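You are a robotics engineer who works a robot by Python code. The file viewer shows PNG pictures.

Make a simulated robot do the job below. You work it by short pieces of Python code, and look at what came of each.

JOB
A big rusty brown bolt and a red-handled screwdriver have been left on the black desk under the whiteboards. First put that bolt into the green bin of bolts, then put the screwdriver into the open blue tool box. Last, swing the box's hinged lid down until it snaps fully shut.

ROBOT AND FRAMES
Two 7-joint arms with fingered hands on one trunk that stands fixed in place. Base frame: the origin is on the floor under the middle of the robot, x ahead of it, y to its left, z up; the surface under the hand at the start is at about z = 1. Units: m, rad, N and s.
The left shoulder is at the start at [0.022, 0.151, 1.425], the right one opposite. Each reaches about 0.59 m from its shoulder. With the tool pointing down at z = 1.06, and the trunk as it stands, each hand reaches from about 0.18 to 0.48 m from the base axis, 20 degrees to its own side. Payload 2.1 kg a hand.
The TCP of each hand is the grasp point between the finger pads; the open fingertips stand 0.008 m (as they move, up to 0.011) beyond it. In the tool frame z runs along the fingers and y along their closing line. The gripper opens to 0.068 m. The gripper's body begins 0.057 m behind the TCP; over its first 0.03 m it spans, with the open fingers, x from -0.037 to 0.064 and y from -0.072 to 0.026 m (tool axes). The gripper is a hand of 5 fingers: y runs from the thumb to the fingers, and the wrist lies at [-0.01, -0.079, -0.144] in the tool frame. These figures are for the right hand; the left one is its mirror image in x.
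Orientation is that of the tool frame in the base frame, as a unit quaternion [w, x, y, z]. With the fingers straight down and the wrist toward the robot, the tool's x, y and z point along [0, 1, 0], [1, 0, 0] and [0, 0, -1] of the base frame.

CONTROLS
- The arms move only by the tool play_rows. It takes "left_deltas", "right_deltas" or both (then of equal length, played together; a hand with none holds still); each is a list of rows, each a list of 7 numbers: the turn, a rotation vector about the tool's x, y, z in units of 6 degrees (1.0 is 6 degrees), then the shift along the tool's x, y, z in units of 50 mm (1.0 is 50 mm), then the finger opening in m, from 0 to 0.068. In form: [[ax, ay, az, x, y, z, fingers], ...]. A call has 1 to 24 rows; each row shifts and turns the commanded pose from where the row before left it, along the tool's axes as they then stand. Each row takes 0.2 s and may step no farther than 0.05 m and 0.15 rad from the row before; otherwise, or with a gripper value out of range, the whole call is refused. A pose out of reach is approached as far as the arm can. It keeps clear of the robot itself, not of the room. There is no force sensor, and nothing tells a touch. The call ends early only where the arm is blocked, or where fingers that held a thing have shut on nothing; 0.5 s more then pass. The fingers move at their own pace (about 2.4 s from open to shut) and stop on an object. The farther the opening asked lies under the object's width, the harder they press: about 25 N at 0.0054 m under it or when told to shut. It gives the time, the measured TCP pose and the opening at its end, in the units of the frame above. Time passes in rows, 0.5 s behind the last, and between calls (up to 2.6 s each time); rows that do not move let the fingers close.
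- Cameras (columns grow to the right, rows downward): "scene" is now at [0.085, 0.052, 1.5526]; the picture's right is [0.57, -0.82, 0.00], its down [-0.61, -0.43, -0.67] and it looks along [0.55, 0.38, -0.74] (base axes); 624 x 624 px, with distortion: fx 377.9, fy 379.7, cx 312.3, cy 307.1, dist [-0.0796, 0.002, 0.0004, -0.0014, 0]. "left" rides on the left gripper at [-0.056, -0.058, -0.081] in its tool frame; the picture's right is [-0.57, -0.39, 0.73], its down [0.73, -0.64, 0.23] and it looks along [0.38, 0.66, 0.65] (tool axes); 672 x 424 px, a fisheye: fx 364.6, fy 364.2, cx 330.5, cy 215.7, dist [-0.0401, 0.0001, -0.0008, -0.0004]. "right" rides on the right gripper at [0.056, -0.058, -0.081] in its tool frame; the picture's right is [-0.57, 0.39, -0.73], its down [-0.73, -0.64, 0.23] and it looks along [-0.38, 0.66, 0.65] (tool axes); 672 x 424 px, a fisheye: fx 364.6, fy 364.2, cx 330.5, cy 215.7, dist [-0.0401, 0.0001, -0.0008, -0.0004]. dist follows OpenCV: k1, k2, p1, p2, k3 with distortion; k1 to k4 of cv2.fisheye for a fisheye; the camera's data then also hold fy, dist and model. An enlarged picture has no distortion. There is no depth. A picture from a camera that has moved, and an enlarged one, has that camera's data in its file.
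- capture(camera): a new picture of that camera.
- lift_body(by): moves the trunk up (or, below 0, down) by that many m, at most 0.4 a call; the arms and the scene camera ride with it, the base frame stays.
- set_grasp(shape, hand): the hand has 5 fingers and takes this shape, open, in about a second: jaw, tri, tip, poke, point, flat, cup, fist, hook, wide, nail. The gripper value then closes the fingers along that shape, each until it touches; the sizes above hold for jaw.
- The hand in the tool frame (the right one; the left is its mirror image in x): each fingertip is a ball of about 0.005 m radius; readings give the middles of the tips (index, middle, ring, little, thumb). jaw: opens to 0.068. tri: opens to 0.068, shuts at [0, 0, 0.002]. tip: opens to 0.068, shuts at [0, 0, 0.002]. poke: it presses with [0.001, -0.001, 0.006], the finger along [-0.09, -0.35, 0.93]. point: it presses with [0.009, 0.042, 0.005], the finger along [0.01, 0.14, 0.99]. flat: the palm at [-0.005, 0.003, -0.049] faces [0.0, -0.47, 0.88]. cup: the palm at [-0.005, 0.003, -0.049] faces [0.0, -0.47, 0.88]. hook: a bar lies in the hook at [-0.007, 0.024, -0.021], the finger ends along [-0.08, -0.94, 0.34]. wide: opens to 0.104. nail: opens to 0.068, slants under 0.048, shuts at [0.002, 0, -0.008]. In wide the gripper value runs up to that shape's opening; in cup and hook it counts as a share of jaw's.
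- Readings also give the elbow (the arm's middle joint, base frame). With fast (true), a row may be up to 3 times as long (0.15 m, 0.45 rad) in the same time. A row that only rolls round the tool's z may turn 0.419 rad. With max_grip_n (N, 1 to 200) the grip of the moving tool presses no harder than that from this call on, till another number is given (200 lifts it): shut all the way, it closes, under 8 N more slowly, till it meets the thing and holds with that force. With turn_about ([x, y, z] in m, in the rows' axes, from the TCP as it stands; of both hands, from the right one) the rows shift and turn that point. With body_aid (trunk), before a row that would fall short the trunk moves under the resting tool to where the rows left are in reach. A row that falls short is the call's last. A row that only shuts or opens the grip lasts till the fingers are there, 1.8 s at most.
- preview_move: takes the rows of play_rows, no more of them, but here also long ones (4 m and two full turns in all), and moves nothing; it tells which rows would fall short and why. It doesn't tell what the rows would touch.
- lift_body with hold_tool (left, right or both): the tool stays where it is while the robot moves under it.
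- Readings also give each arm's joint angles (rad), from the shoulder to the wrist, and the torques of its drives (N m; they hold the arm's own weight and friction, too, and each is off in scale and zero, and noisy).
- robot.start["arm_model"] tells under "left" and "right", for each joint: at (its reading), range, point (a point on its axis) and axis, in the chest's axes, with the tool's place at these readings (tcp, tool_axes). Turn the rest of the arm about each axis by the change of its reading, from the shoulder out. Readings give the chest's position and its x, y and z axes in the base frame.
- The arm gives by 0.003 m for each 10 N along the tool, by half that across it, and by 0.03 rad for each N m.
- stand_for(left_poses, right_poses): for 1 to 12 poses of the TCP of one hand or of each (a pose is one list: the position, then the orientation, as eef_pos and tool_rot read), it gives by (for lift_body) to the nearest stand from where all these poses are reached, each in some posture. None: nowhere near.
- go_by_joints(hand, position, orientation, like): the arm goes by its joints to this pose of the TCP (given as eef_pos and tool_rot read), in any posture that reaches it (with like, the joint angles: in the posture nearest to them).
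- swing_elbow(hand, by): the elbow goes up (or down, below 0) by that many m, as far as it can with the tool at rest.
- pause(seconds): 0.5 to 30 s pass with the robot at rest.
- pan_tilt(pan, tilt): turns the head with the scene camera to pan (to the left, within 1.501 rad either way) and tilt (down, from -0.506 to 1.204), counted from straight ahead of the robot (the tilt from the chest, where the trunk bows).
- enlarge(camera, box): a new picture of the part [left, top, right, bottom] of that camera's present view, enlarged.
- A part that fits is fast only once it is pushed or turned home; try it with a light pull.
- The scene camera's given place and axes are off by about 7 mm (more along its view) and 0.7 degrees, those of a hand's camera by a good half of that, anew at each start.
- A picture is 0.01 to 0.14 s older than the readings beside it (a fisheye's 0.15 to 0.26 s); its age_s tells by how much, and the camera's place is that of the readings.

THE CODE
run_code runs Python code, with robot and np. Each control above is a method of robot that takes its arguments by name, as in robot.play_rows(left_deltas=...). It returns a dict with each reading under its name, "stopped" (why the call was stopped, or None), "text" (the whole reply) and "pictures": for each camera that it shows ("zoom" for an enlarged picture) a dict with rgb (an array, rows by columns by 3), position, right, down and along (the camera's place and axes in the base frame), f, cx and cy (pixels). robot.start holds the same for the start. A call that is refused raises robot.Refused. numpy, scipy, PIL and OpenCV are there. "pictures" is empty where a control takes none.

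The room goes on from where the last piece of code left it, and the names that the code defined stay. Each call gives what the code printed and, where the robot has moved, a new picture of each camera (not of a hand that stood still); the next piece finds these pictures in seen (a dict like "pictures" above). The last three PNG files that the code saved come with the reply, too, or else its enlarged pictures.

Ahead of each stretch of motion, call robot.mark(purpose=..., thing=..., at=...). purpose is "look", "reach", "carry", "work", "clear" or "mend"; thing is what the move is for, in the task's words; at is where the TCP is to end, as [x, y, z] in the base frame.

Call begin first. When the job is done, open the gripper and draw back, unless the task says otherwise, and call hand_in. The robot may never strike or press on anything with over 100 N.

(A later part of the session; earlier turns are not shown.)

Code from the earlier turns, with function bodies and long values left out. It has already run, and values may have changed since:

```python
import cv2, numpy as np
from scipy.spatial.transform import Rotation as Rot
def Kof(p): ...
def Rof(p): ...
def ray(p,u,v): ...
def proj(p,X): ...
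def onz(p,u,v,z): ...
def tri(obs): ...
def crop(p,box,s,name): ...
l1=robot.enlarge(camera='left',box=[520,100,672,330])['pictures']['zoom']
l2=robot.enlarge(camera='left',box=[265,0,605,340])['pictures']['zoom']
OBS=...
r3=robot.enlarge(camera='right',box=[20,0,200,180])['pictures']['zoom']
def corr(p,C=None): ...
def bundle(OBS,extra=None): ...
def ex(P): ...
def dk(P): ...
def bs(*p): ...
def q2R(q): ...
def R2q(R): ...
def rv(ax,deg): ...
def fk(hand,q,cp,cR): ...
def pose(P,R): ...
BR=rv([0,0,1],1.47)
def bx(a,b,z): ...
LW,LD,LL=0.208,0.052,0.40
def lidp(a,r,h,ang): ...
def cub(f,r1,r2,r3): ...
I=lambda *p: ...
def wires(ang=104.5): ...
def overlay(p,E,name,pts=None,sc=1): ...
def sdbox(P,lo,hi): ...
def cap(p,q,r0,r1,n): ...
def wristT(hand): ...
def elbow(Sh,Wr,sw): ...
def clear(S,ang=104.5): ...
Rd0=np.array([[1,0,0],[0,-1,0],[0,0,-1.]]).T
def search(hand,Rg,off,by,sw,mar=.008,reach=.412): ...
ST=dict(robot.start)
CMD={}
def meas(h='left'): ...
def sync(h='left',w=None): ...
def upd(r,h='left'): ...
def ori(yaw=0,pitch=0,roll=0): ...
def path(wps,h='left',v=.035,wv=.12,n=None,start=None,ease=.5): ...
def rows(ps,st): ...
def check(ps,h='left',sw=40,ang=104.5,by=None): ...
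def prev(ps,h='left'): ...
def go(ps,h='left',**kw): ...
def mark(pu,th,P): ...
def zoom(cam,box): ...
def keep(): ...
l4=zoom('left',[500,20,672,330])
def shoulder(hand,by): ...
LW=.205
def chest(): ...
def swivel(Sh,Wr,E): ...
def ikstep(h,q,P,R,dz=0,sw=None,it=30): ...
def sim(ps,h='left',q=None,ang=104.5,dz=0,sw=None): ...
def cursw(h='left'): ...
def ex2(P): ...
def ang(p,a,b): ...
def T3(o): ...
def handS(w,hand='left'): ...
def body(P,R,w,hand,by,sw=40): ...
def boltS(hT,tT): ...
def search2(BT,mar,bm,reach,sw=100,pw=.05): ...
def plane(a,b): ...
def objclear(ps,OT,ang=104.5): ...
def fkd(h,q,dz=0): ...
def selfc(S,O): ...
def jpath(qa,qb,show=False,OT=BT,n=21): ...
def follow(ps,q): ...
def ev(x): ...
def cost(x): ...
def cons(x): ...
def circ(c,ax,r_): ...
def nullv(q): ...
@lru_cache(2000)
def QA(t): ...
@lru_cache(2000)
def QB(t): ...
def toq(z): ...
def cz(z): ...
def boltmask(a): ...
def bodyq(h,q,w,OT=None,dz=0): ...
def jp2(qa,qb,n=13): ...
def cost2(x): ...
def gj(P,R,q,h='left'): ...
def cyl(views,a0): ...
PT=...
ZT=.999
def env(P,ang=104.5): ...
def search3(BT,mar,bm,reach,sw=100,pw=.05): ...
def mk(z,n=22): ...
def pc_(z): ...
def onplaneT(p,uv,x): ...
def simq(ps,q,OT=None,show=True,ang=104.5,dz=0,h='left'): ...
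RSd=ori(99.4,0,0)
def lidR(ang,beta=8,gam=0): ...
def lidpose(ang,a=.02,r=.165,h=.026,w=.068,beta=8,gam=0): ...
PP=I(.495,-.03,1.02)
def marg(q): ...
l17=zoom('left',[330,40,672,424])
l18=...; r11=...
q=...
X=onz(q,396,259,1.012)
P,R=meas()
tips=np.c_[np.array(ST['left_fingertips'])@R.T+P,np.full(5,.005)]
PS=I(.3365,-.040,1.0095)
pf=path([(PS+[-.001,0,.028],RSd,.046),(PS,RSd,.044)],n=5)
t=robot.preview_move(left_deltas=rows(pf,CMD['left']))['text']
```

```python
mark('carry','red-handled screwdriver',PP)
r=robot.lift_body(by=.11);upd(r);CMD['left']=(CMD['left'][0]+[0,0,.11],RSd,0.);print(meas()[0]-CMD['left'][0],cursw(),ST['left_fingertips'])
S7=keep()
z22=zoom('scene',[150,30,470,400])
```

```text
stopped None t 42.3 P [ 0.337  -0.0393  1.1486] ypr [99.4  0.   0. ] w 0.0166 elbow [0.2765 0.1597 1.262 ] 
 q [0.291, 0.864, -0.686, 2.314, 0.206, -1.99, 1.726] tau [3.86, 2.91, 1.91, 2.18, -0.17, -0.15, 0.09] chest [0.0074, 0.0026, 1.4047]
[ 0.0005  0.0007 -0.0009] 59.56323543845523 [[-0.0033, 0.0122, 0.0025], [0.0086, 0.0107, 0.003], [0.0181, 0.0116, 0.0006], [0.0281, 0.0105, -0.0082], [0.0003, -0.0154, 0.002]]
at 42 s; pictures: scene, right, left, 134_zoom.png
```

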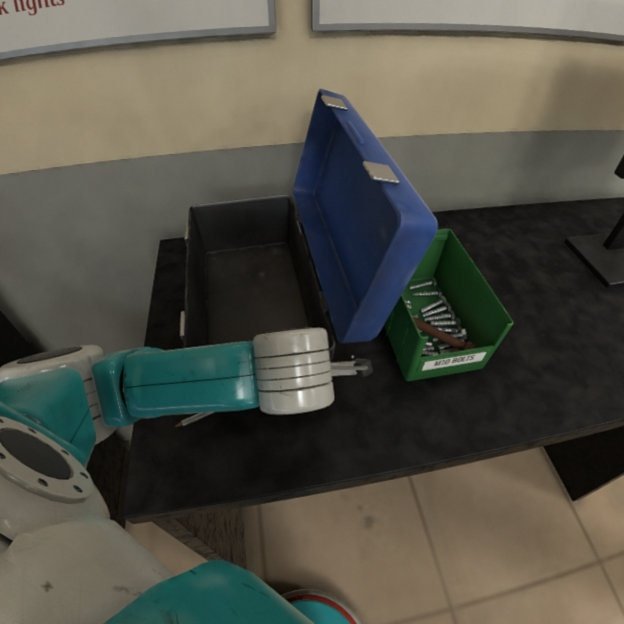

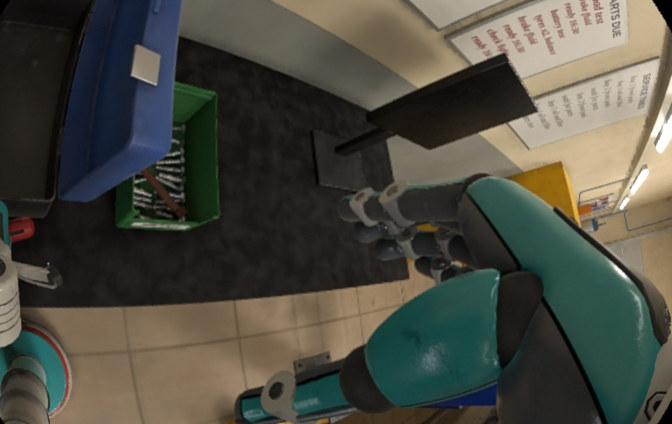

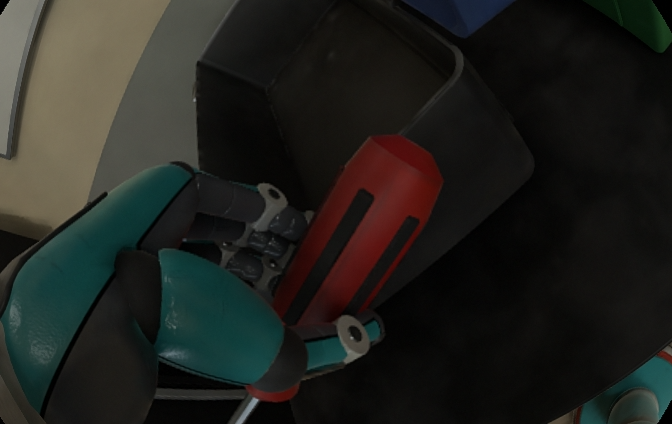

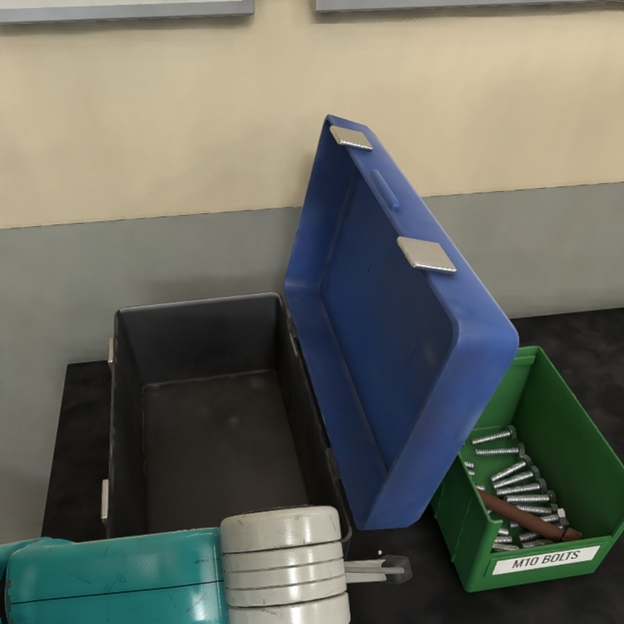

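```python
SD=np.vstack([cap((-.035,.004,-.004),(.04,-.006,-.002),.014,.012,8),cap((.05,-.007,-.002),(.132,-.018,.002),.004,.004,8)])
print(dk(PT['spot']),T3(OBS['spot']+[(z22,236,409)]),T3([(z22,143,386),(S7['left'],267,91)]),T3([(z22,118,311),(S7['left'],198,63)]))
for PP,ya in((I(.485,-.03,1.0195),(45,0,5)),(I(.48,-.04,1.0195),(30,0,5)),(I(.5,-.03,1.0195),(50,0,3))):
    RP=ori(*ya)
    pg=path([(I(.375,-.039,1.168),ori(88,0,0),0.),(I(.435,-.036,1.166),ori(66,0,2),0.),(PP+[-.005,0,.09],ori(ya[0]+2,0,ya[2]),0.),(PP,RP,0.)],v=.03)
    qp,mn=simq(pg,ST['left_joint angles'],SD,ya[0]==45);print(qp,mn,clear(np.c_[SD[:,:3]@RP.T+PP,SD[:,3]]));prev(pg)
```

```text
[ 0.6806 -0.031   1.0045] (array([ 0.6713, -0.0322,  1.0203]), [0.0067, 0.0009, 0.003, 0.0089]) (array([0.9665, 0.1372, 0.8241]), [0.0253, 0.0253]) (array([0.9653, 0.1448, 0.9835]), [0.0241, 0.0241])
[ 0.346 -0.04   1.155] q [ 0.29  0.91 -0.66  2.32  0.25 -1.94  1.69] sw 62 E [0.281 0.161 1.269] desk146 box32 lid47 bin157 R223 T102  
[ 0.36  -0.039  1.164] q [ 0.31  0.97 -0.61  2.3   0.32 -1.86  1.61] sw 65 E [0.287 0.168 1.281] desk155 box33 lid44 bin157 R222 T110  
[ 0.378 -0.039  1.168] q [ 0.31  1.04 -0.57  2.26  0.39 -1.72  1.51] sw 69 E [0.291 0.178 1.295] desk159 box33 lid41 bin158 R228 T114  
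[ 0.398 -0.038  1.168] q [ 0.3   1.12 -0.54  2.19  0.47 -1.53  1.38] sw 74 E [0.295 0.188 1.309] desk159 box33 lid41 bin158 R243 T123  
[ 0.417 -0.037  1.167] q [ 0.31  1.17 -0.52  2.09  0.56 -1.36  1.23] sw 77 E [0.297 0.193 1.319] desk158 box37 lid42 bin159 R260 T131  
[ 0.434 -0.036  1.166] q [ 0.33  1.2  -0.52  1.98  0.67 -1.21  1.04] sw 79 E [0.299 0.195 1.326] desk157 box36 lid44 bin161 R269 T138  
[ 0.454 -0.034  1.155] q [ 0.37  1.19 -0.54  1.82  0.79 -1.06  0.77] sw 80 E [0.301 0.192 1.326] desk146 box25 lid44 bin162 R268 T149  
[ 0.472 -0.031  1.131] q [ 0.42  1.13 -0.59  1.59  0.93 -0.92  0.45] sw 79 E [0.302 0.181 1.316] desk122 box6 lid44 bin165 R267 T161  
[ 0.481 -0.03   1.105] q [ 0.44  1.06 -0.63  1.43  0.99 -0.84  0.26] sw 78 E [0.301 0.17  1.304] desk96 box9 lid49 bin166 R266 T169  
[ 0.483 -0.03   1.078] q [ 0.45  0.98 -0.65  1.29  1.   -0.76  0.16] sw 77 E [0.298 0.158 1.292] desk68 box10 lid61 bin167 R265 T175  
[ 0.484 -0.03   1.052] q [ 0.46  0.9  -0.67  1.15  1.03 -0.68  0.05] sw 76 E [0.295 0.145 1.28 ] desk43 box11 lid64 bin167 R264 T181  
[ 0.485 -0.03   1.032] q [ 0.48  0.83 -0.69  1.01  1.06 -0.62 -0.05] sw 75 E [0.293 0.133 1.272] desk23 box5 lid73 bin167 R263 T185  
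[ 0.485 -0.03   1.02 ] q [ 0.49  0.78 -0.69  0.91  1.1  -0.58 -0.13] sw 74 E [0.291 0.123 1.267] desk10 box6 lid77 bin167 R262 T187  
[ 0.4922  0.783  -0.6934  0.9137  1.1035 -0.5849 -0.1321] {'desk': 10, 'box': 5, 'lid': 41, 'bin': 157, 'pile': 167, 'R': 222, 'T': 102} {'desk': 0.0101, 'box': 0.0115, 'lid': 0.1085, 'bin': 0.1672, 'pile': 0.1672}
every row is in reach
left fingertips at the last pose, as now bent (base frame): [[0.376, 0.319, 1.016], [0.375, 0.33, 1.016], [0.376, 0.34, 1.019], [0.375, 0.351, 1.027], [0.348, 0.322, 1.019]]
[ 0.5491  0.7263 -0.6521  0.7788  1.3659 -0.6629 -0.6686] {'desk': 10, 'box': 3, 'lid': 41, 'bin': 157, 'pile': 164, 'R': 222, 'T': 101} {'desk': 0.0101, 'box': 0.034, 'lid': 0.107, 'bin': 0.1637, 'pile': 0.1637}
every row is in reach
left fingertips at the last pose, as now bent (base frame): [[0.378, 0.305, 1.016], [0.38, 0.316, 1.016], [0.384, 0.325, 1.019], [0.385, 0.336, 1.027], [0.352, 0.315, 1.019]]
[ 0.534   0.7443 -0.6857  0.8115  1.0822 -0.5383 -0.0986] {'desk': 10, 'box': 2, 'lid': 41, 'bin': 157, 'pile': 166, 'R': 222, 'T': 102} {'desk': 0.0103, 'box': 0.0051, 'lid': 0.1074, 'bin': 0.1655, 'pile': 0.1655}
every row is in reach
left fingertips at the last pose, as now bent (base frame): [[0.387, 0.331, 1.016], [0.385, 0.341, 1.016], [0.385, 0.351, 1.019], [0.382, 0.362, 1.027], [0.359, 0.331, 1.019]]
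at 42 s; pictures: scene
```

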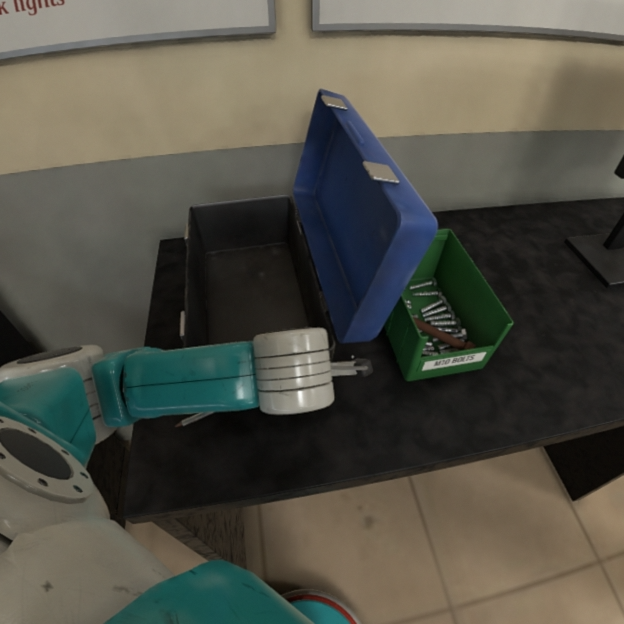

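```python
out=[]
for a_ in(.49,.5,.51,.52):
  for b2 in(-.03,-.04,-.05,-.06):
    for yw in(25,32,40,48):
      for rl in(5,10,15):
        P_=I(a_,b2,1.021);R_=ori(yw,0,rl);q,s_,E,e=ikstep('left',qp,P_,R_,sw=72,it=12);L=np.linalg.norm(P_+R_@wristT('left')-shoulder('left',ST['chest position'][2]-1.4245))
        if L<.412: out.append((clear(bodyq('left',q,.045,SD)[0])['box'],a_,b2,yw,rl,round(L,3)))
for rl in(5,10,15):print(sorted([o for o in out if o[4]==rl])[::-1][:4])
```

```text
[(0.0177, 0.5, -0.04, 48, 5, np.float64(0.412)), (0.0108, 0.49, -0.03, 40, 5, np.float64(0.407)), (0.0105, 0.49, -0.04, 40, 5, np.float64(0.409)), (0.0104, 0.49, -0.04, 48, 5, np.float64(0.404))]
[(0.0163, 0.49, -0.04, 48, 10, np.float64(0.41)), (0.0075, 0.49, -0.03, 48, 10, np.float64(0.408))]
[]
at 42 s; pictures: none, as the robot has not moved
```

```python
PP=I(.499,-.043,1.0195);RP=ori(48,0,5)
pg=path([(I(.378,-.04,1.169),ori(88,0,0),0.),(I(.45,-.041,1.168),ori(62,0,3),0.),(PP+[-.002,0,.095],ori(49,0,5),0.),(PP+[0,0,.012],RP,0.)],v=.028,wv=.11)
pg2=path([(PP,RP,0.)],start=pg[-1],n=2)
qp,mn=simq(pg+pg2,ST['left_joint angles'],SD);t=robot.preview_move(left_deltas=rows(pg+pg2,CMD['left']))['text'];print(mn,t)
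if 'every row' in t and mn['box']>=14:
    mark('carry','red-handled screwdriver',PP)
    r=go(pg+pg2);print(cursw(),ST['left_fingertips'],clear(bodyq('left',ST['left_joint angles'],.02,SD)[0]))
    z23=zoom('scene',[160,220,340,400]);l21=zoom('left',[160,60,524,424]);r14=zoom('right',[0,90,110,230])
```

```text
[ 0.345 -0.04   1.155] q [ 0.29  0.9  -0.66  2.32  0.25 -1.95  1.69] sw 62 E [0.28  0.161 1.269] desk146 box32 lid47 bin157 R223 T102  
[ 0.359 -0.04   1.163] q [ 0.31  0.96 -0.62  2.3   0.31 -1.87  1.62] sw 64 E [0.286 0.167 1.279] desk154 box32 lid43 bin156 R222 T110  
[ 0.376 -0.04   1.169] q [ 0.32  1.02 -0.58  2.26  0.38 -1.75  1.53] sw 68 E [0.291 0.175 1.292] desk160 box34 lid41 bin157 R225 T114  
[ 0.395 -0.04   1.169] q [ 0.32  1.09 -0.55  2.19  0.45 -1.59  1.41] sw 72 E [0.294 0.183 1.304] desk160 box34 lid40 bin157 R238 T122  
[ 0.413 -0.04   1.169] q [ 0.33  1.14 -0.53  2.11  0.53 -1.43  1.27] sw 75 E [0.297 0.188 1.314] desk160 box37 lid40 bin157 R252 T129  
[ 0.429 -0.041  1.169] q [ 0.35  1.17 -0.52  2.01  0.62 -1.3   1.1 ] sw 77 E [0.299 0.19  1.32 ] desk159 box38 lid40 bin157 R264 T136  
[ 0.446 -0.041  1.168] q [ 0.39  1.17 -0.53  1.9   0.73 -1.19  0.91] sw 77 E [0.302 0.188 1.323] desk159 box38 lid40 bin158 R267 T144  
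[ 0.467 -0.042  1.16 ] q [ 0.46  1.13 -0.55  1.72  0.83 -1.09  0.66] sw 76 E [0.305 0.179 1.32 ] desk151 box32 lid38 bin156 R266 T154  
[ 0.489 -0.043  1.135] q [ 0.53  1.04 -0.6   1.46  0.93 -0.98  0.36] sw 73 E [0.307 0.162 1.309] desk126 box18 lid32 bin153 R263 T167  
[ 0.497 -0.043  1.109] q [ 0.55  0.96 -0.62  1.3   0.96 -0.89  0.21] sw 72 E [0.306 0.148 1.298] desk99 box20 lid35 bin153 R262 T175  
[ 0.498 -0.043  1.083] q [ 0.54  0.9  -0.64  1.17  0.97 -0.81  0.14] sw 71 E [0.303 0.138 1.288] desk73 box20 lid47 bin153 R261 T179  
[ 0.499 -0.043  1.06 ] q [ 0.55  0.83 -0.66  1.05  0.98 -0.74  0.06] sw 70 E [0.3   0.127 1.279] desk51 box20 lid50 bin153 R260 T183  
[ 0.499 -0.043  1.043] q [ 0.56  0.77 -0.67  0.93  1.01 -0.68 -0.02] sw 69 E [0.297 0.116 1.273] desk33 box20 lid56 bin153 R259 T186  
[ 0.499 -0.043  1.032] q [ 0.58  0.73 -0.67  0.84  1.04 -0.64 -0.09] sw 68 E [0.296 0.107 1.27 ] desk22 box19 lid58 bin153 R257 T188  
[ 0.499 -0.043  1.026] q [ 0.59  0.71 -0.67  0.78  1.06 -0.62 -0.14] sw 67 E [0.295 0.101 1.268] desk16 box19 lid59 bin153 R257 T189  
[ 0.499 -0.043  1.02 ] q [ 0.6   0.68 -0.67  0.72  1.09 -0.6  -0.19] sw 67 E [0.294 0.095 1.267] desk10 box19 lid60 bin153 R255 T190  
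{'desk': 10, 'box': 18, 'lid': 32, 'bin': 153, 'pile': 153, 'R': 222, 'T': 102} every row is in reach
left fingertips at the last pose, as now bent (base frame): [[0.395, 0.32, 1.016], [0.393, 0.331, 1.016], [0.394, 0.341, 1.019], [0.392, 0.352, 1.027], [0.367, 0.322, 1.019]]
stopped None t 46.5 P [ 0.4996 -0.0426  1.0203] ypr [47.9  0.3  5.1] w 0.0167 elbow [0.2943 0.097  1.2676] 
 q [0.599, 0.67, -0.634, 0.721, 1.066, -0.611, -0.204] tau [5.0, 3.59, 1.51, 1.41, 0.1, 0.15, 0.03] chest [0.0079, 0.0034, 1.4044]
 err [0.0006 0.0004 0.0008]
64.58924436555937 [[-0.0033, 0.0122, 0.0025], [0.0077, 0.0106, 0.0019], [0.0178, 0.0122, 0.0011], [0.0281, 0.0105, -0.0082], [0.0003, -0.0154, 0.002]] {'desk': 0.0118, 'box': 0.0209, 'lid': 0.0584, 'bin': 0.1515, 'pile': 0.1515}
at 46 s; pictures: scene, left, 142_zoom.png, 143_zoom.png, 144_zoom.png
```

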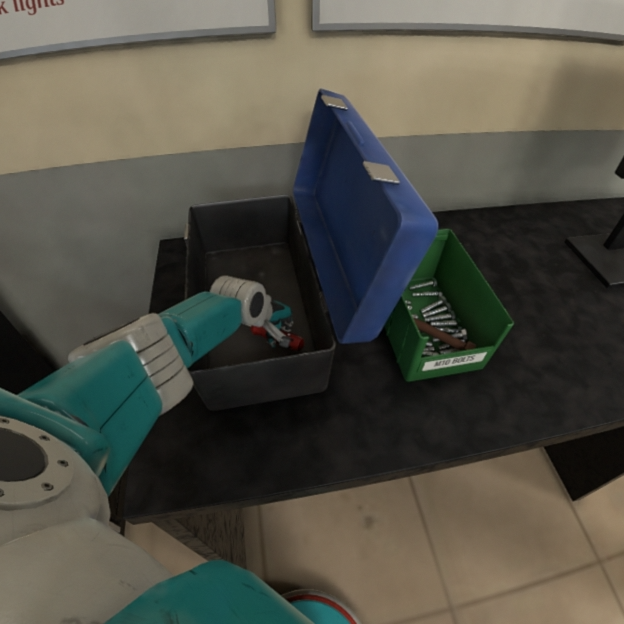

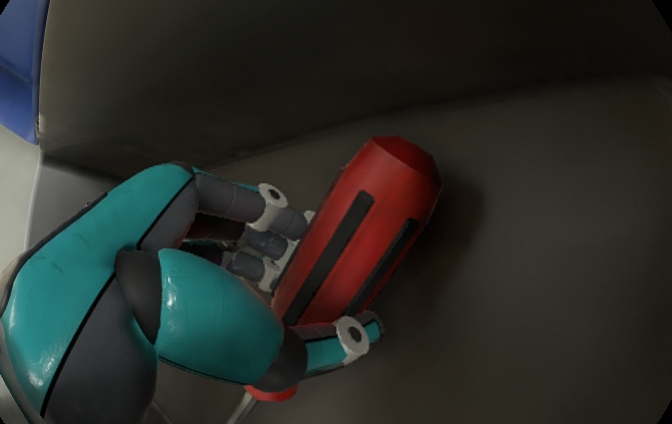

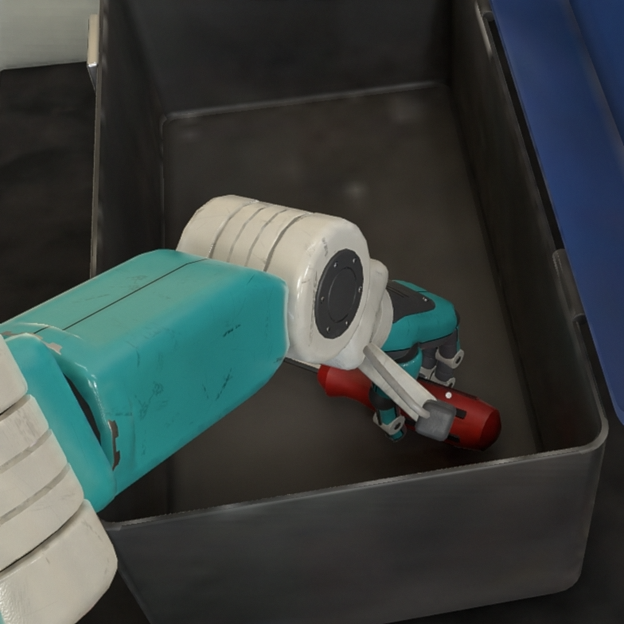

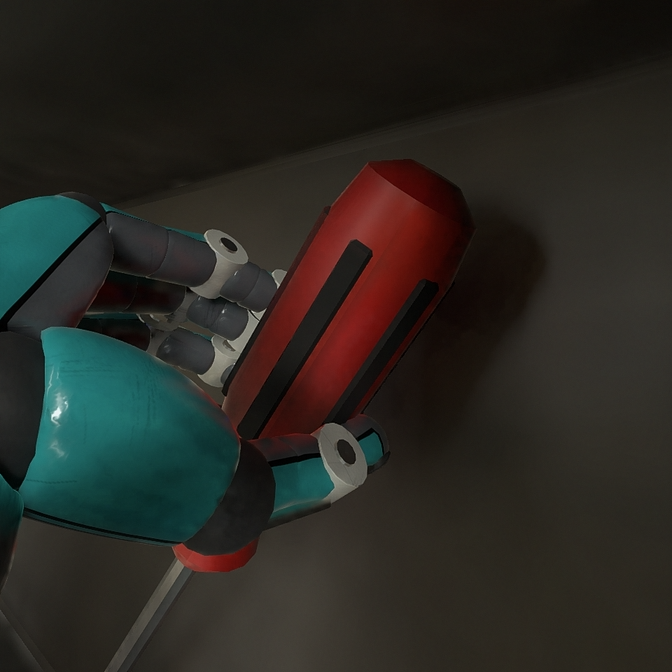

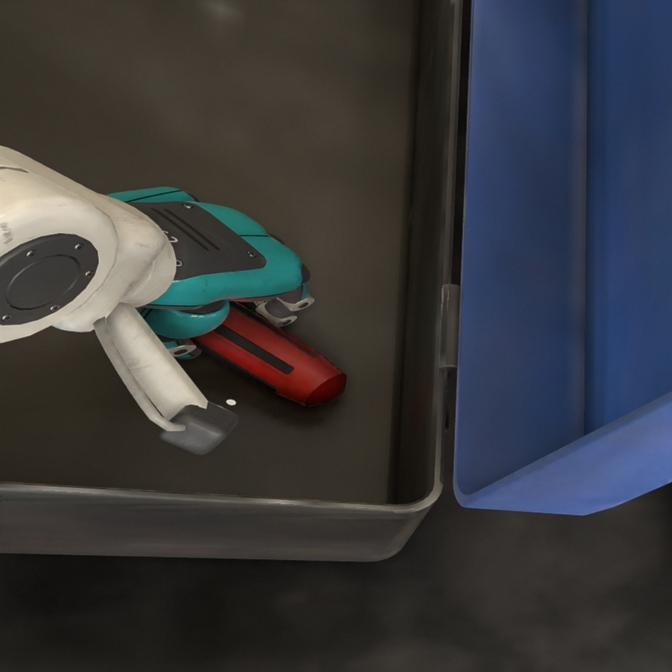

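```python
PP=PP+[0,0,-.004]
mark('carry','red-handled screwdriver',PP)
r=go([(PP,RP,0.),(PP,RP,.046)]);print(ST['left_fingertips'])
z24=zoom('scene',[300,150,450,360]);r15=zoom('right',[45,90,175,220]);z25=zoom('scene',[170,290,350,420])
```

```text
stopped None t 47.9 P [ 0.4992 -0.0438  1.0153] ypr [47.9  0.3  5.1] w 0.0457 elbow [0.2934 0.0894 1.2651] 
 q [0.618, 0.644, -0.627, 0.656, 1.094, -0.595, -0.262] tau [4.92, 3.43, 1.36, 1.57, 0.06, 0.11, 0.05] chest [0.0078, 0.0032, 1.4044]
 err [ 0.0002 -0.0008 -0.0002]
[[-0.0035, 0.0281, 0.0031], [0.0068, 0.028, 0.0026], [0.0186, 0.0278, -0.0004], [0.0275, 0.0272, -0.0078], [0.0004, -0.0291, 0.0024]]
at 48 s; pictures: scene, left, 147_zoom.png, 148_zoom.png, 149_zoom.png
```

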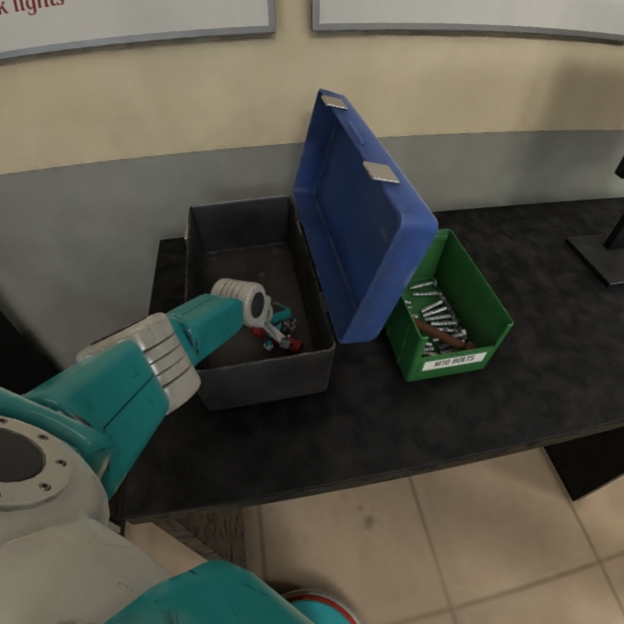

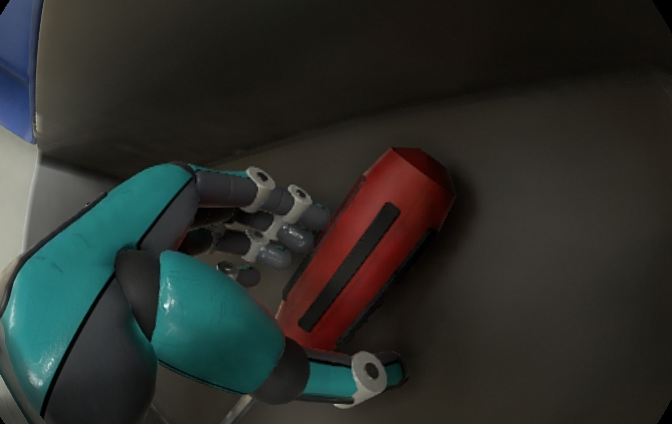

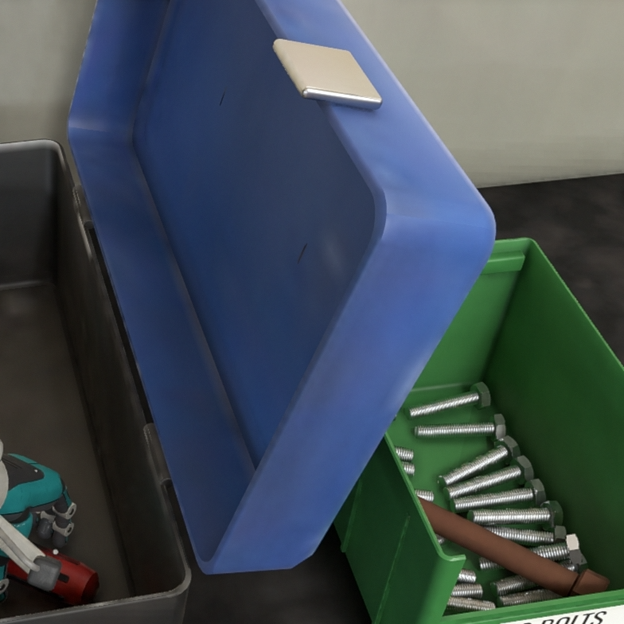

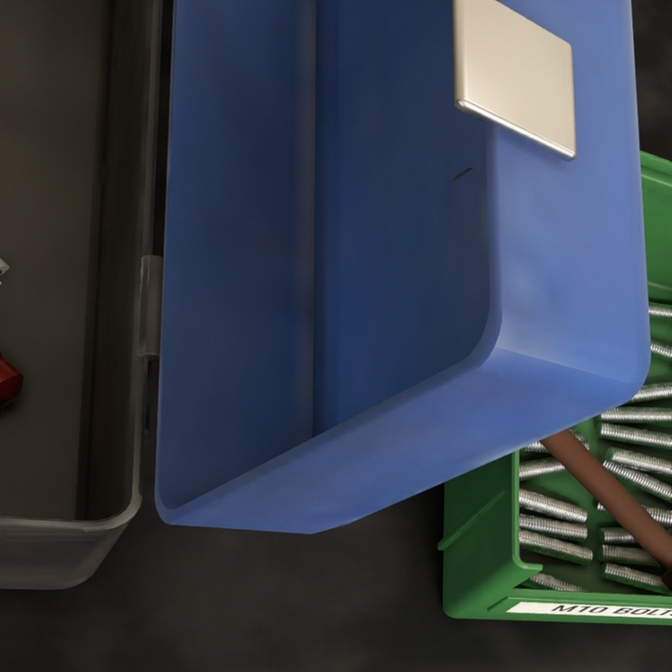

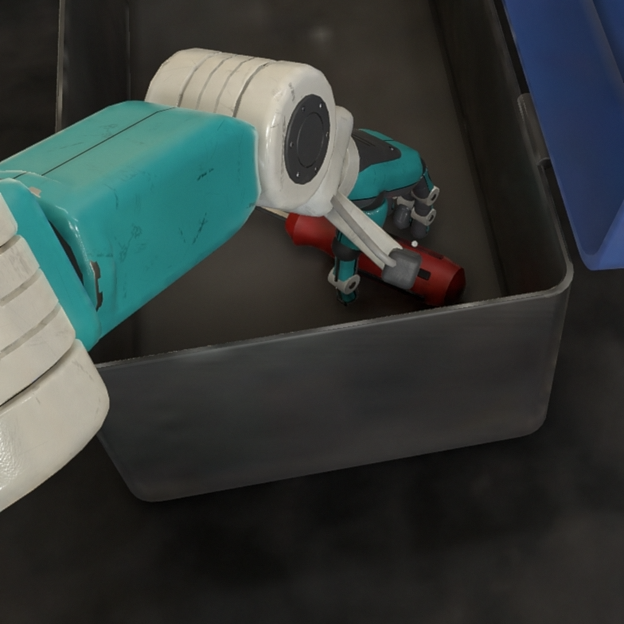

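```python
def line3(views):
    Ns=[];c=[]
    for p,e0,e1 in views:
        q=corr(p);n=np.cross(dk(ray(q,*e0)[1]),dk(ray(q,*e1)[1]));n/=np.linalg.norm(n);Ns.append(n);c.append(n@dk(q['position']))
    return np.array(Ns),np.array(c)
def at(Nc,i,v):
    N,c=Nc;j=[k for k in range(3) if k!=i];x=np.linalg.lstsq(N[:,j],c-N[:,i]*v,rcond=None)[0];X=np.zeros(3);X[j]=x;X[i]=v;return X,(N@X-c).round(4)
rim=line3([(z24,(375,245),(216,565)),(r15,(478,365),(178,523)),(l2,(408,165),(475,330)),(l4,(203,185),(291,400))])
print('near rim',at(rim,2,1.15),at(rim,2,1.29))
print('hinge',T3([(r15,150,354),(z24,166,482),(z25,543,160),(l2,388,373),(r14,449,366)]),T3([(r15,151,258),(z24,149,425),(z25,523,95),(l2,344,378),(r14,451,287)]))
print('latch',T3([(z24,273,41),(l2,234,229),(r3,498,370)]),T3([(z24,304,93),(r15,457,103),(l2,285,205)]),T3([(z24,381,102),(r15,575,156),(l2,290,173)]))
print('scratch',T3([(z24,302,253),(r15,462,174),(z22,422,352)]))
brim=line3([(z25,(110,364),(540,292)),(r14,(0,484),(390,507)),(l1,(165,240),(186,520)),(S7['left'],(402,132),(448,84))])
print('box near rim',at(brim,1,-.09),at(brim,1,.06))
def wires(ang=104.5): return cub(bx,(0,.40),(0,.206),(ZT,1.124))+cub(lambda a,r,h:lidp(a,r,h,ang),(0,LL),(0.004,.004+LW),(0,LD))
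overlay(z24,wires(),'o1.png');overlay(r15,wires(),'o2.png');overlay(l17,wires(),'o3.png')
```

```text
near rim (array([ 0.3879, -0.1295,  1.15  ]), array([ 0.0003, -0.0004,  0.0004, -0.0002])) (array([ 0.3904, -0.1672,  1.29  ]), array([ 0.0003, -0.0004, -0.0009,  0.0011]))
hinge (array([ 0.4574, -0.1177,  1.1214]), [0.0013, 0.0017, 0.0013, 0.0006, 0.0011]) (array([ 0.4938, -0.1164,  1.1265]), [0.0019, 0.0016, 0.0011, 0.0017, 0.0013])
latch (array([ 0.4975, -0.1642,  1.3296]), [0.0007, 0.0004, 0.001]) (array([ 0.4589, -0.1638,  1.3297]), [0.0011, 0.0014, 0.0005]) (array([ 0.4604, -0.1962,  1.322 ]), [0.0006, 0.001, 0.0005])
scratch (array([ 0.5108, -0.1966,  1.2149]), [0.0024, 0.0041, 0.006])
box near rim (array([ 0.4147, -0.09  ,  1.0234]), array([ 0.0346,  0.0017,  0.0118, -0.0261])) (array([0.4118, 0.06  , 1.0236]), array([ 0.0342,  0.0016,  0.0116, -0.0257]))
at 48 s; pictures: o1.png, o2.png, o3.png
```

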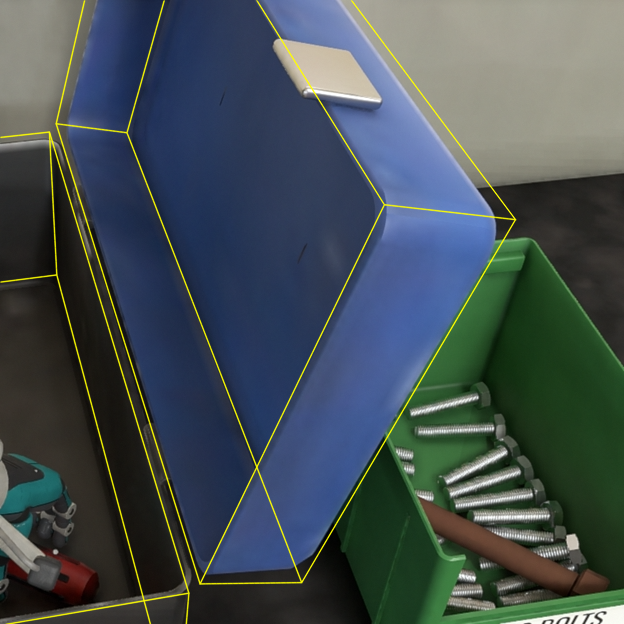

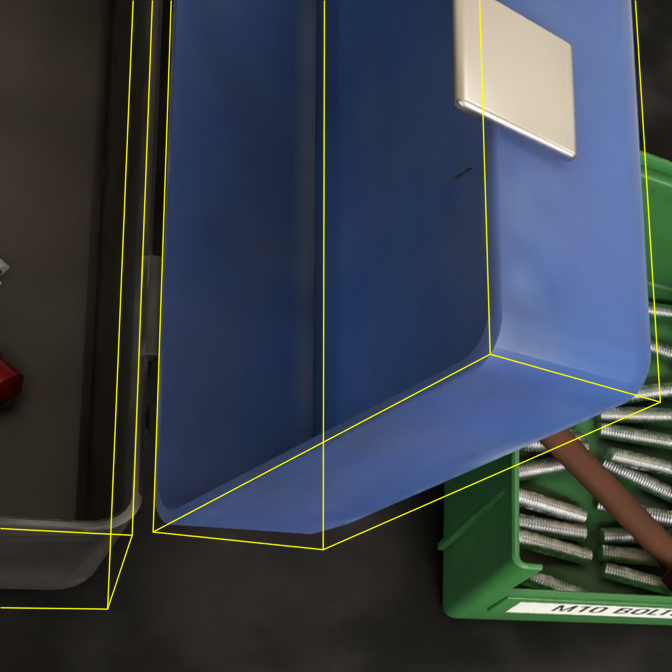

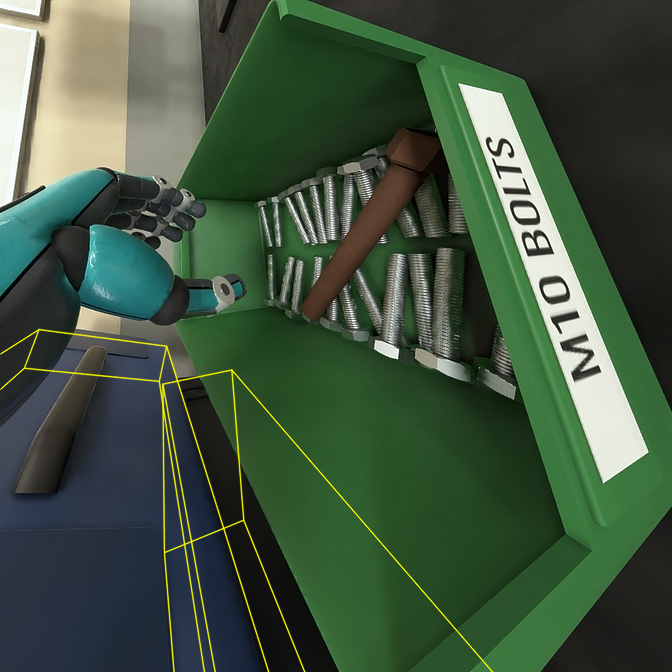

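```python
BO=np.array([0.388,-0.117,0]);HB=-.004;HZ=1.1235;LD=.053;LW=.204
def lidpose(ang,a=.023,r=.172,h=.027,w=.068,beta=5,gam=0): return (lidp(a,r,h,ang),lidR(ang,beta,gam),w)
for gam in(0,10,20):
    ph=path([(PP+[-.004,0,.09],ori(48,-2,5),.05),(I(.44,-.04,1.175),ori(42,-25,2),.056),(I(.355,-.085,1.225),ori(35,-55,-8),.062),lidpose(105,a=-.035,gam=gam)],v=.04,wv=.135)
    pi_=[lidpose(105,gam=gam)];angs=np.linspace(105,8,13)[1:];pj=[lidpose(a_,gam=gam) for a_ in angs]
    print(gam,len(ph),Rot.from_matrix(ph[-1][1]@Rd0.T).as_rotvec(degrees=True));ql,mn=simq(ph,ST['left_joint angles'],None,gam==10,ang=105);print(ql,mn)
    print(simq(pi_+pj,ql,None,gam==10,ang=[105]+list(angs)))
    prev(ph[1::2]+[ph[-1]]+pi_+pj[1::2])
```

```text
0 22 [ 16.8424 -89.7973  -6.7325]
[ 1.0066  0.5523 -1.4023  2.0985 -0.3731 -1.7567 -0.3119] {'desk': 19, 'box': 18, 'lid': 12, 'bin': 137, 'pile': 162, 'R': 189, 'T': 59}
(array([ 0.2418,  1.0067, -1.3982,  1.6587, -1.2912, -2.0898,  2.082 ]), {'desk': 71, 'box': 8, 'lid': 1, 'bin': 133, 'pile': 228, 'R': 189, 'T': 98})
every row is in reach
left fingertips at the last pose, as now bent (base frame): [[0.264, 0.319, 1.201], [0.256, 0.327, 1.203], [0.246, 0.332, 1.204], [0.234, 0.332, 1.205], [0.251, 0.323, 1.146]]
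10 24 [ 15.9046 -99.7828  -7.6824]
[ 0.499 -0.043  1.028] q [ 0.57  0.71 -0.64  0.82  1.02 -0.64 -0.11] sw 66 E [0.295 0.105 1.267] desk18 box18 lid60 bin160 R258 T189  
[ 0.499 -0.043  1.045] q [ 0.54  0.78 -0.63  0.97  0.98 -0.7  -0.  ] sw 68 E [0.297 0.118 1.272] desk35 box19 lid56 bin160 R260 T186  
[ 0.498 -0.043  1.066] q [ 0.53  0.85 -0.63  1.11  0.94 -0.77  0.09] sw 69 E [0.3   0.131 1.279] desk56 box30 lid49 bin160 R261 T182  
[ 0.496 -0.043  1.089] q [ 0.52  0.91 -0.61  1.24  0.91 -0.85  0.18] sw 70 E [0.302 0.142 1.288] desk79 box30 lid42 bin160 R262 T178  
[ 0.494 -0.043  1.111] q [ 0.52  0.97 -0.6   1.36  0.89 -0.93  0.25] sw 71 E [0.305 0.151 1.296] desk101 box30 lid39 bin159 R263 T173  
[ 0.484 -0.042  1.132] q [ 0.5   1.03 -0.6   1.54  0.8  -1.02  0.36] sw 73 E [0.306 0.162 1.305] desk122 box37 lid43 bin160 R264 T164  
[ 0.467 -0.041  1.152] q [ 0.48  1.09 -0.62  1.77  0.65 -1.14  0.48] sw 75 E [0.305 0.173 1.313] desk142 box44 lid47 bin163 R265 T152  
[ 0.448 -0.04   1.169] q [ 0.46  1.13 -0.65  1.97  0.51 -1.28  0.56] sw 76 E [0.305 0.178 1.317] desk159 box51 lid50 bin166 R264 T140  
[ 0.43  -0.041  1.182] q [ 0.46  1.14 -0.68  2.12  0.39 -1.41  0.59] sw 76 E [0.304 0.179 1.317] desk172 box54 lid51 bin169 R240 T129  
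[ 0.409 -0.047  1.194] q [ 0.47  1.1  -0.74  2.25  0.25 -1.55  0.6 ] sw 74 E [0.304 0.174 1.31 ] desk185 box61 lid47 bin167 R219 T116  
[ 0.387 -0.056  1.204] q [ 0.5   1.02 -0.83  2.36  0.09 -1.71  0.55] sw 70 E [0.302 0.16  1.298] desk196 box71 lid40 bin162 R205 T103  
[ 0.368 -0.068  1.213] q [ 0.54  0.92 -0.94  2.41 -0.08 -1.84  0.48] sw 66 E [0.3   0.141 1.284] desk204 box80 lid35 bin157 R199 T81  
[ 0.357 -0.08   1.221] q [ 0.59  0.84 -1.04  2.42 -0.22 -1.92  0.39] sw 64 E [0.299 0.124 1.276] desk212 box89 lid32 bin153 R198 T64  
[ 0.355 -0.091  1.229] q [ 0.64  0.8  -1.12  2.39 -0.31 -1.94  0.3 ] sw 63 E [0.3   0.111 1.275] desk210 box98 lid25 bin149 R199 T59  
[ 0.355 -0.102  1.237] q [ 0.7   0.76 -1.19  2.36 -0.38 -1.94  0.21] sw 64 E [0.301 0.1   1.275] desk208 box107 lid18 bin146 R200 T57  
[ 0.355 -0.113  1.245] q [ 0.74  0.73 -1.25  2.33 -0.44 -1.92  0.13] sw 65 E [0.303 0.09  1.277] desk206 box117 lid13 bin143 R202 T57  
[ 0.355 -0.126  1.253] q [ 0.79  0.7  -1.31  2.29 -0.48 -1.9   0.05] sw 66 E [0.304 0.081 1.279] desk206 box121 lid13 bin141 R205 T59  
[ 0.355 -0.139  1.26 ] q [ 0.84  0.67 -1.36  2.25 -0.52 -1.88 -0.03] sw 67 E [0.306 0.072 1.282] desk206 box123 lid16 bin140 R207 T62  
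[ 0.355 -0.151  1.266] q [ 0.88  0.65 -1.4   2.2  -0.54 -1.84 -0.11] sw 69 E [0.307 0.064 1.285] desk207 box125 lid18 bin139 R210 T66  
[ 0.355 -0.163  1.271] q [ 0.91  0.63 -1.43  2.17 -0.55 -1.81 -0.17] sw 70 E [0.308 0.057 1.289] desk209 box127 lid20 bin138 R211 T70  
[ 0.355 -0.173  1.275] q [ 0.94  0.61 -1.46  2.13 -0.55 -1.77 -0.22] sw 72 E [0.309 0.052 1.292] desk210 box129 lid21 bin138 R213 T74  
[ 0.355 -0.181  1.279] q [ 0.97  0.6  -1.48  2.11 -0.56 -1.74 -0.26] sw 73 E [0.309 0.048 1.294] desk212 box130 lid22 bin138 R214 T78  
[ 0.355 -0.188  1.281] q [ 0.99  0.59 -1.5   2.09 -0.56 -1.72 -0.29] sw 73 E [0.31  0.044 1.296] desk214 box132 lid23 bin137 R214 T81  
[ 0.355 -0.192  1.283] q [ 1.    0.58 -1.51  2.07 -0.55 -1.7  -0.32] sw 74 E [0.31  0.042 1.298] desk215 box133 lid25 bin137 R214 T83  
[ 1.0001  0.579  -1.5082  2.0698 -0.5541 -1.7031 -0.3164] {'desk': 18, 'box': 18, 'lid': 13, 'bin': 137, 'pile': 162, 'R': 198, 'T': 57}
[ 0.413 -0.191  1.283] q [ 1.04  0.71 -1.47  1.94 -0.48 -1.46 -0.23] sw 80 E [0.322 0.064 1.313] desk215 box104 lid1 bin130 R217 T132  
[ 0.412 -0.168  1.291] q [ 1.    0.8  -1.45  2.04 -0.59 -1.48 -0.1 ] sw 80 E [0.324 0.086 1.313] desk214 box103 lid1 bin146 R220 T123  
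[ 0.412 -0.144  1.296] q [ 0.94  0.89 -1.44  2.13 -0.7  -1.51  0.04] sw 82 E [0.323 0.108 1.314] desk211 box100 lid1 bin162 R221 T113  
[ 0.411 -0.119  1.298] q [ 0.88  0.97 -1.44  2.19 -0.82 -1.54  0.2 ] sw 84 E [0.321 0.128 1.314] desk206 box96 lid1 bin178 R222 T106  
[ 0.41  -0.095  1.296] q [ 0.81  1.05 -1.45  2.22 -0.95 -1.58  0.38] sw 87 E [0.317 0.146 1.316] desk199 box90 lid1 bin187 R228 T101  
[ 0.41  -0.071  1.29 ] q [ 0.74  1.11 -1.46  2.23 -1.06 -1.64  0.56] sw 90 E [0.312 0.161 1.317] desk190 box83 lid1 bin194 R238 T99  
[ 0.409 -0.048  1.282] q [ 0.67  1.14 -1.47  2.21 -1.17 -1.72  0.75] sw 94 E [0.308 0.172 1.317] desk180 box75 lid1 bin200 R254 T100  
[ 0.409 -0.026  1.27 ] q [ 0.6   1.16 -1.49  2.16 -1.25 -1.81  0.94] sw 98 E [0.303 0.179 1.314] desk168 box67 lid1 bin204 R263 T103  
[ 0.408 -0.007  1.255] q [ 0.54  1.15 -1.5   2.09 -1.3  -1.91  1.14] sw 102 E [0.299 0.183 1.309] desk154 box58 lid1 bin208 R264 T108  
[0.408 0.011 1.238] q [ 0.48  1.12 -1.5   2.   -1.32 -2.01  1.33] sw 105 E [0.294 0.183 1.301] desk134 box51 lid1 bin211 R265 T108  [6]
[0.407 0.025 1.219] q [ 0.42  1.08 -1.49  1.88 -1.31 -2.1   1.54] sw 107 E [0.288 0.18  1.29 ] desk112 box46 lid1 bin213 R267 T110  [6]
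[0.407 0.037 1.197] q [ 0.37  1.01 -1.46  1.75 -1.27 -2.16  1.75] sw 107 E [0.281 0.175 1.276] desk90 box30 lid1 bin214 R268 T113  [6]
[0.407 0.046 1.174] q [ 0.32  0.92 -1.42  1.61 -1.21 -2.2   1.98] sw 105 E [0.271 0.167 1.261] desk67 box7 lid1 bin213 R269 T118  [6]
(array([ 0.3159,  0.9247, -1.4239,  1.6067, -1.2111, -2.2019,  1.9789]), {'desk': 67, 'box': 7, 'lid': 1, 'bin': 130, 'pile': 222, 'R': 217, 'T': 99})
every row is in reach
left fingertips at the last pose, as now bent (base frame): [[0.264, 0.32, 1.201], [0.255, 0.326, 1.203], [0.244, 0.33, 1.204], [0.232, 0.328, 1.205], [0.251, 0.323, 1.145]]
20 25 [  14.828  -109.7601   -8.6416]
[ 0.996   0.6037 -1.6032  2.019  -0.731  -1.6479 -0.3095] {'desk': 18, 'box': 18, 'lid': 13, 'bin': 134, 'pile': 162, 'R': 198, 'T': 56}
(array([ 0.3641,  0.839 , -1.4053,  1.526 , -1.1503, -2.2918,  1.891 ]), {'desk': 63, 'box': 7, 'lid': 0, 'bin': 125, 'pile': 211, 'R': 227, 'T': 107})
every row is in reach
left fingertips at the last pose, as now bent (base frame): [[0.263, 0.321, 1.201], [0.253, 0.325, 1.203], [0.242, 0.327, 1.204], [0.23, 0.323, 1.205], [0.251, 0.323, 1.145]]
at 48 s; pictures: scene
```

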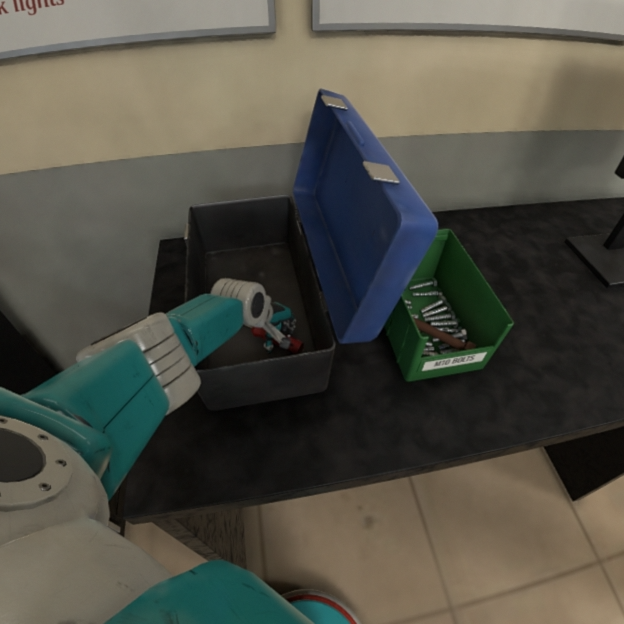

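```python
ph=path([(PP+[-.004,0,.09],ori(48,-2,5),.05),(I(.44,-.04,1.175),ori(41,-22,2),.056),(I(.349,-.085,1.222),ori(33,-48,-8),.063),lidpose(105,a=-.042)],v=.045,wv=.14)
ql,mn=simq(ph,ST['left_joint angles'],None,False,ang=105);print(len(ph),ql,mn)
t=robot.preview_move(left_deltas=rows(ph,CMD['left']))['text'];print(t)
if 'every row' in t and min(mn.values())>=15:
    mark('reach','hinged lid of the tool box',lidpose(105)[0])
    r=go(ph);print(cursw(),ST['left_fingertips'])
    S8=keep();P,R=meas();tips=np.c_[np.array(ST['left_fingertips'])@R.T+P,np.full(5,.005)]
    z26=zoom('scene',[330,160,480,310]);r16=zoom('right',[60,110,200,250])
    tg=tips.copy();tg[:,:3]+=BR@[.065,0,0]
    overlay(S8['left'],wires(105),'o1.png',np.vstack([tips,tg]),sc=2);overlay(z26,wires(105),'o2.png',np.vstack([tips,tg]));overlay(r16,wires(105),'o3.png',np.vstack([tips,tg]))
```

```text
22 [ 0.9981  0.5316 -1.4051  2.1091 -0.388  -1.7848 -0.3226] {'desk': 20, 'box': 17, 'lid': 17, 'bin': 138, 'pile': 162, 'R': 188, 'T': 56}
every row is in reach
left fingertips at the last pose, as now bent (base frame): [[0.404, 0.096, 1.272], [0.406, 0.094, 1.283], [0.406, 0.09, 1.293], [0.402, 0.083, 1.302], [0.361, 0.129, 1.29]]
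stopped None t 53.1 P [ 0.3477 -0.1906  1.2831] ypr [-88.3 -75.   95. ] w 0.0669 elbow [0.3096 0.0342 1.3008] 
 q [1.014, 0.543, -1.419, 2.115, -0.377, -1.789, -0.311] tau [4.89, 0.68, 2.14, 1.21, -0.33, 0.04, 0.06] chest [0.0078, 0.0021, 1.4051]
 err [-0.0002  0.0021  0.0004]
70.73264485474988 [[-0.003, 0.0385, 0.0036], [0.0074, 0.0374, 0.0037], [0.0193, 0.0393, -0.0002], [0.0284, 0.0368, -0.0118], [0.0002, -0.039, 0.0015]]
at 53 s; pictures: scene, left, o1.png, o2.png, o3.png
```

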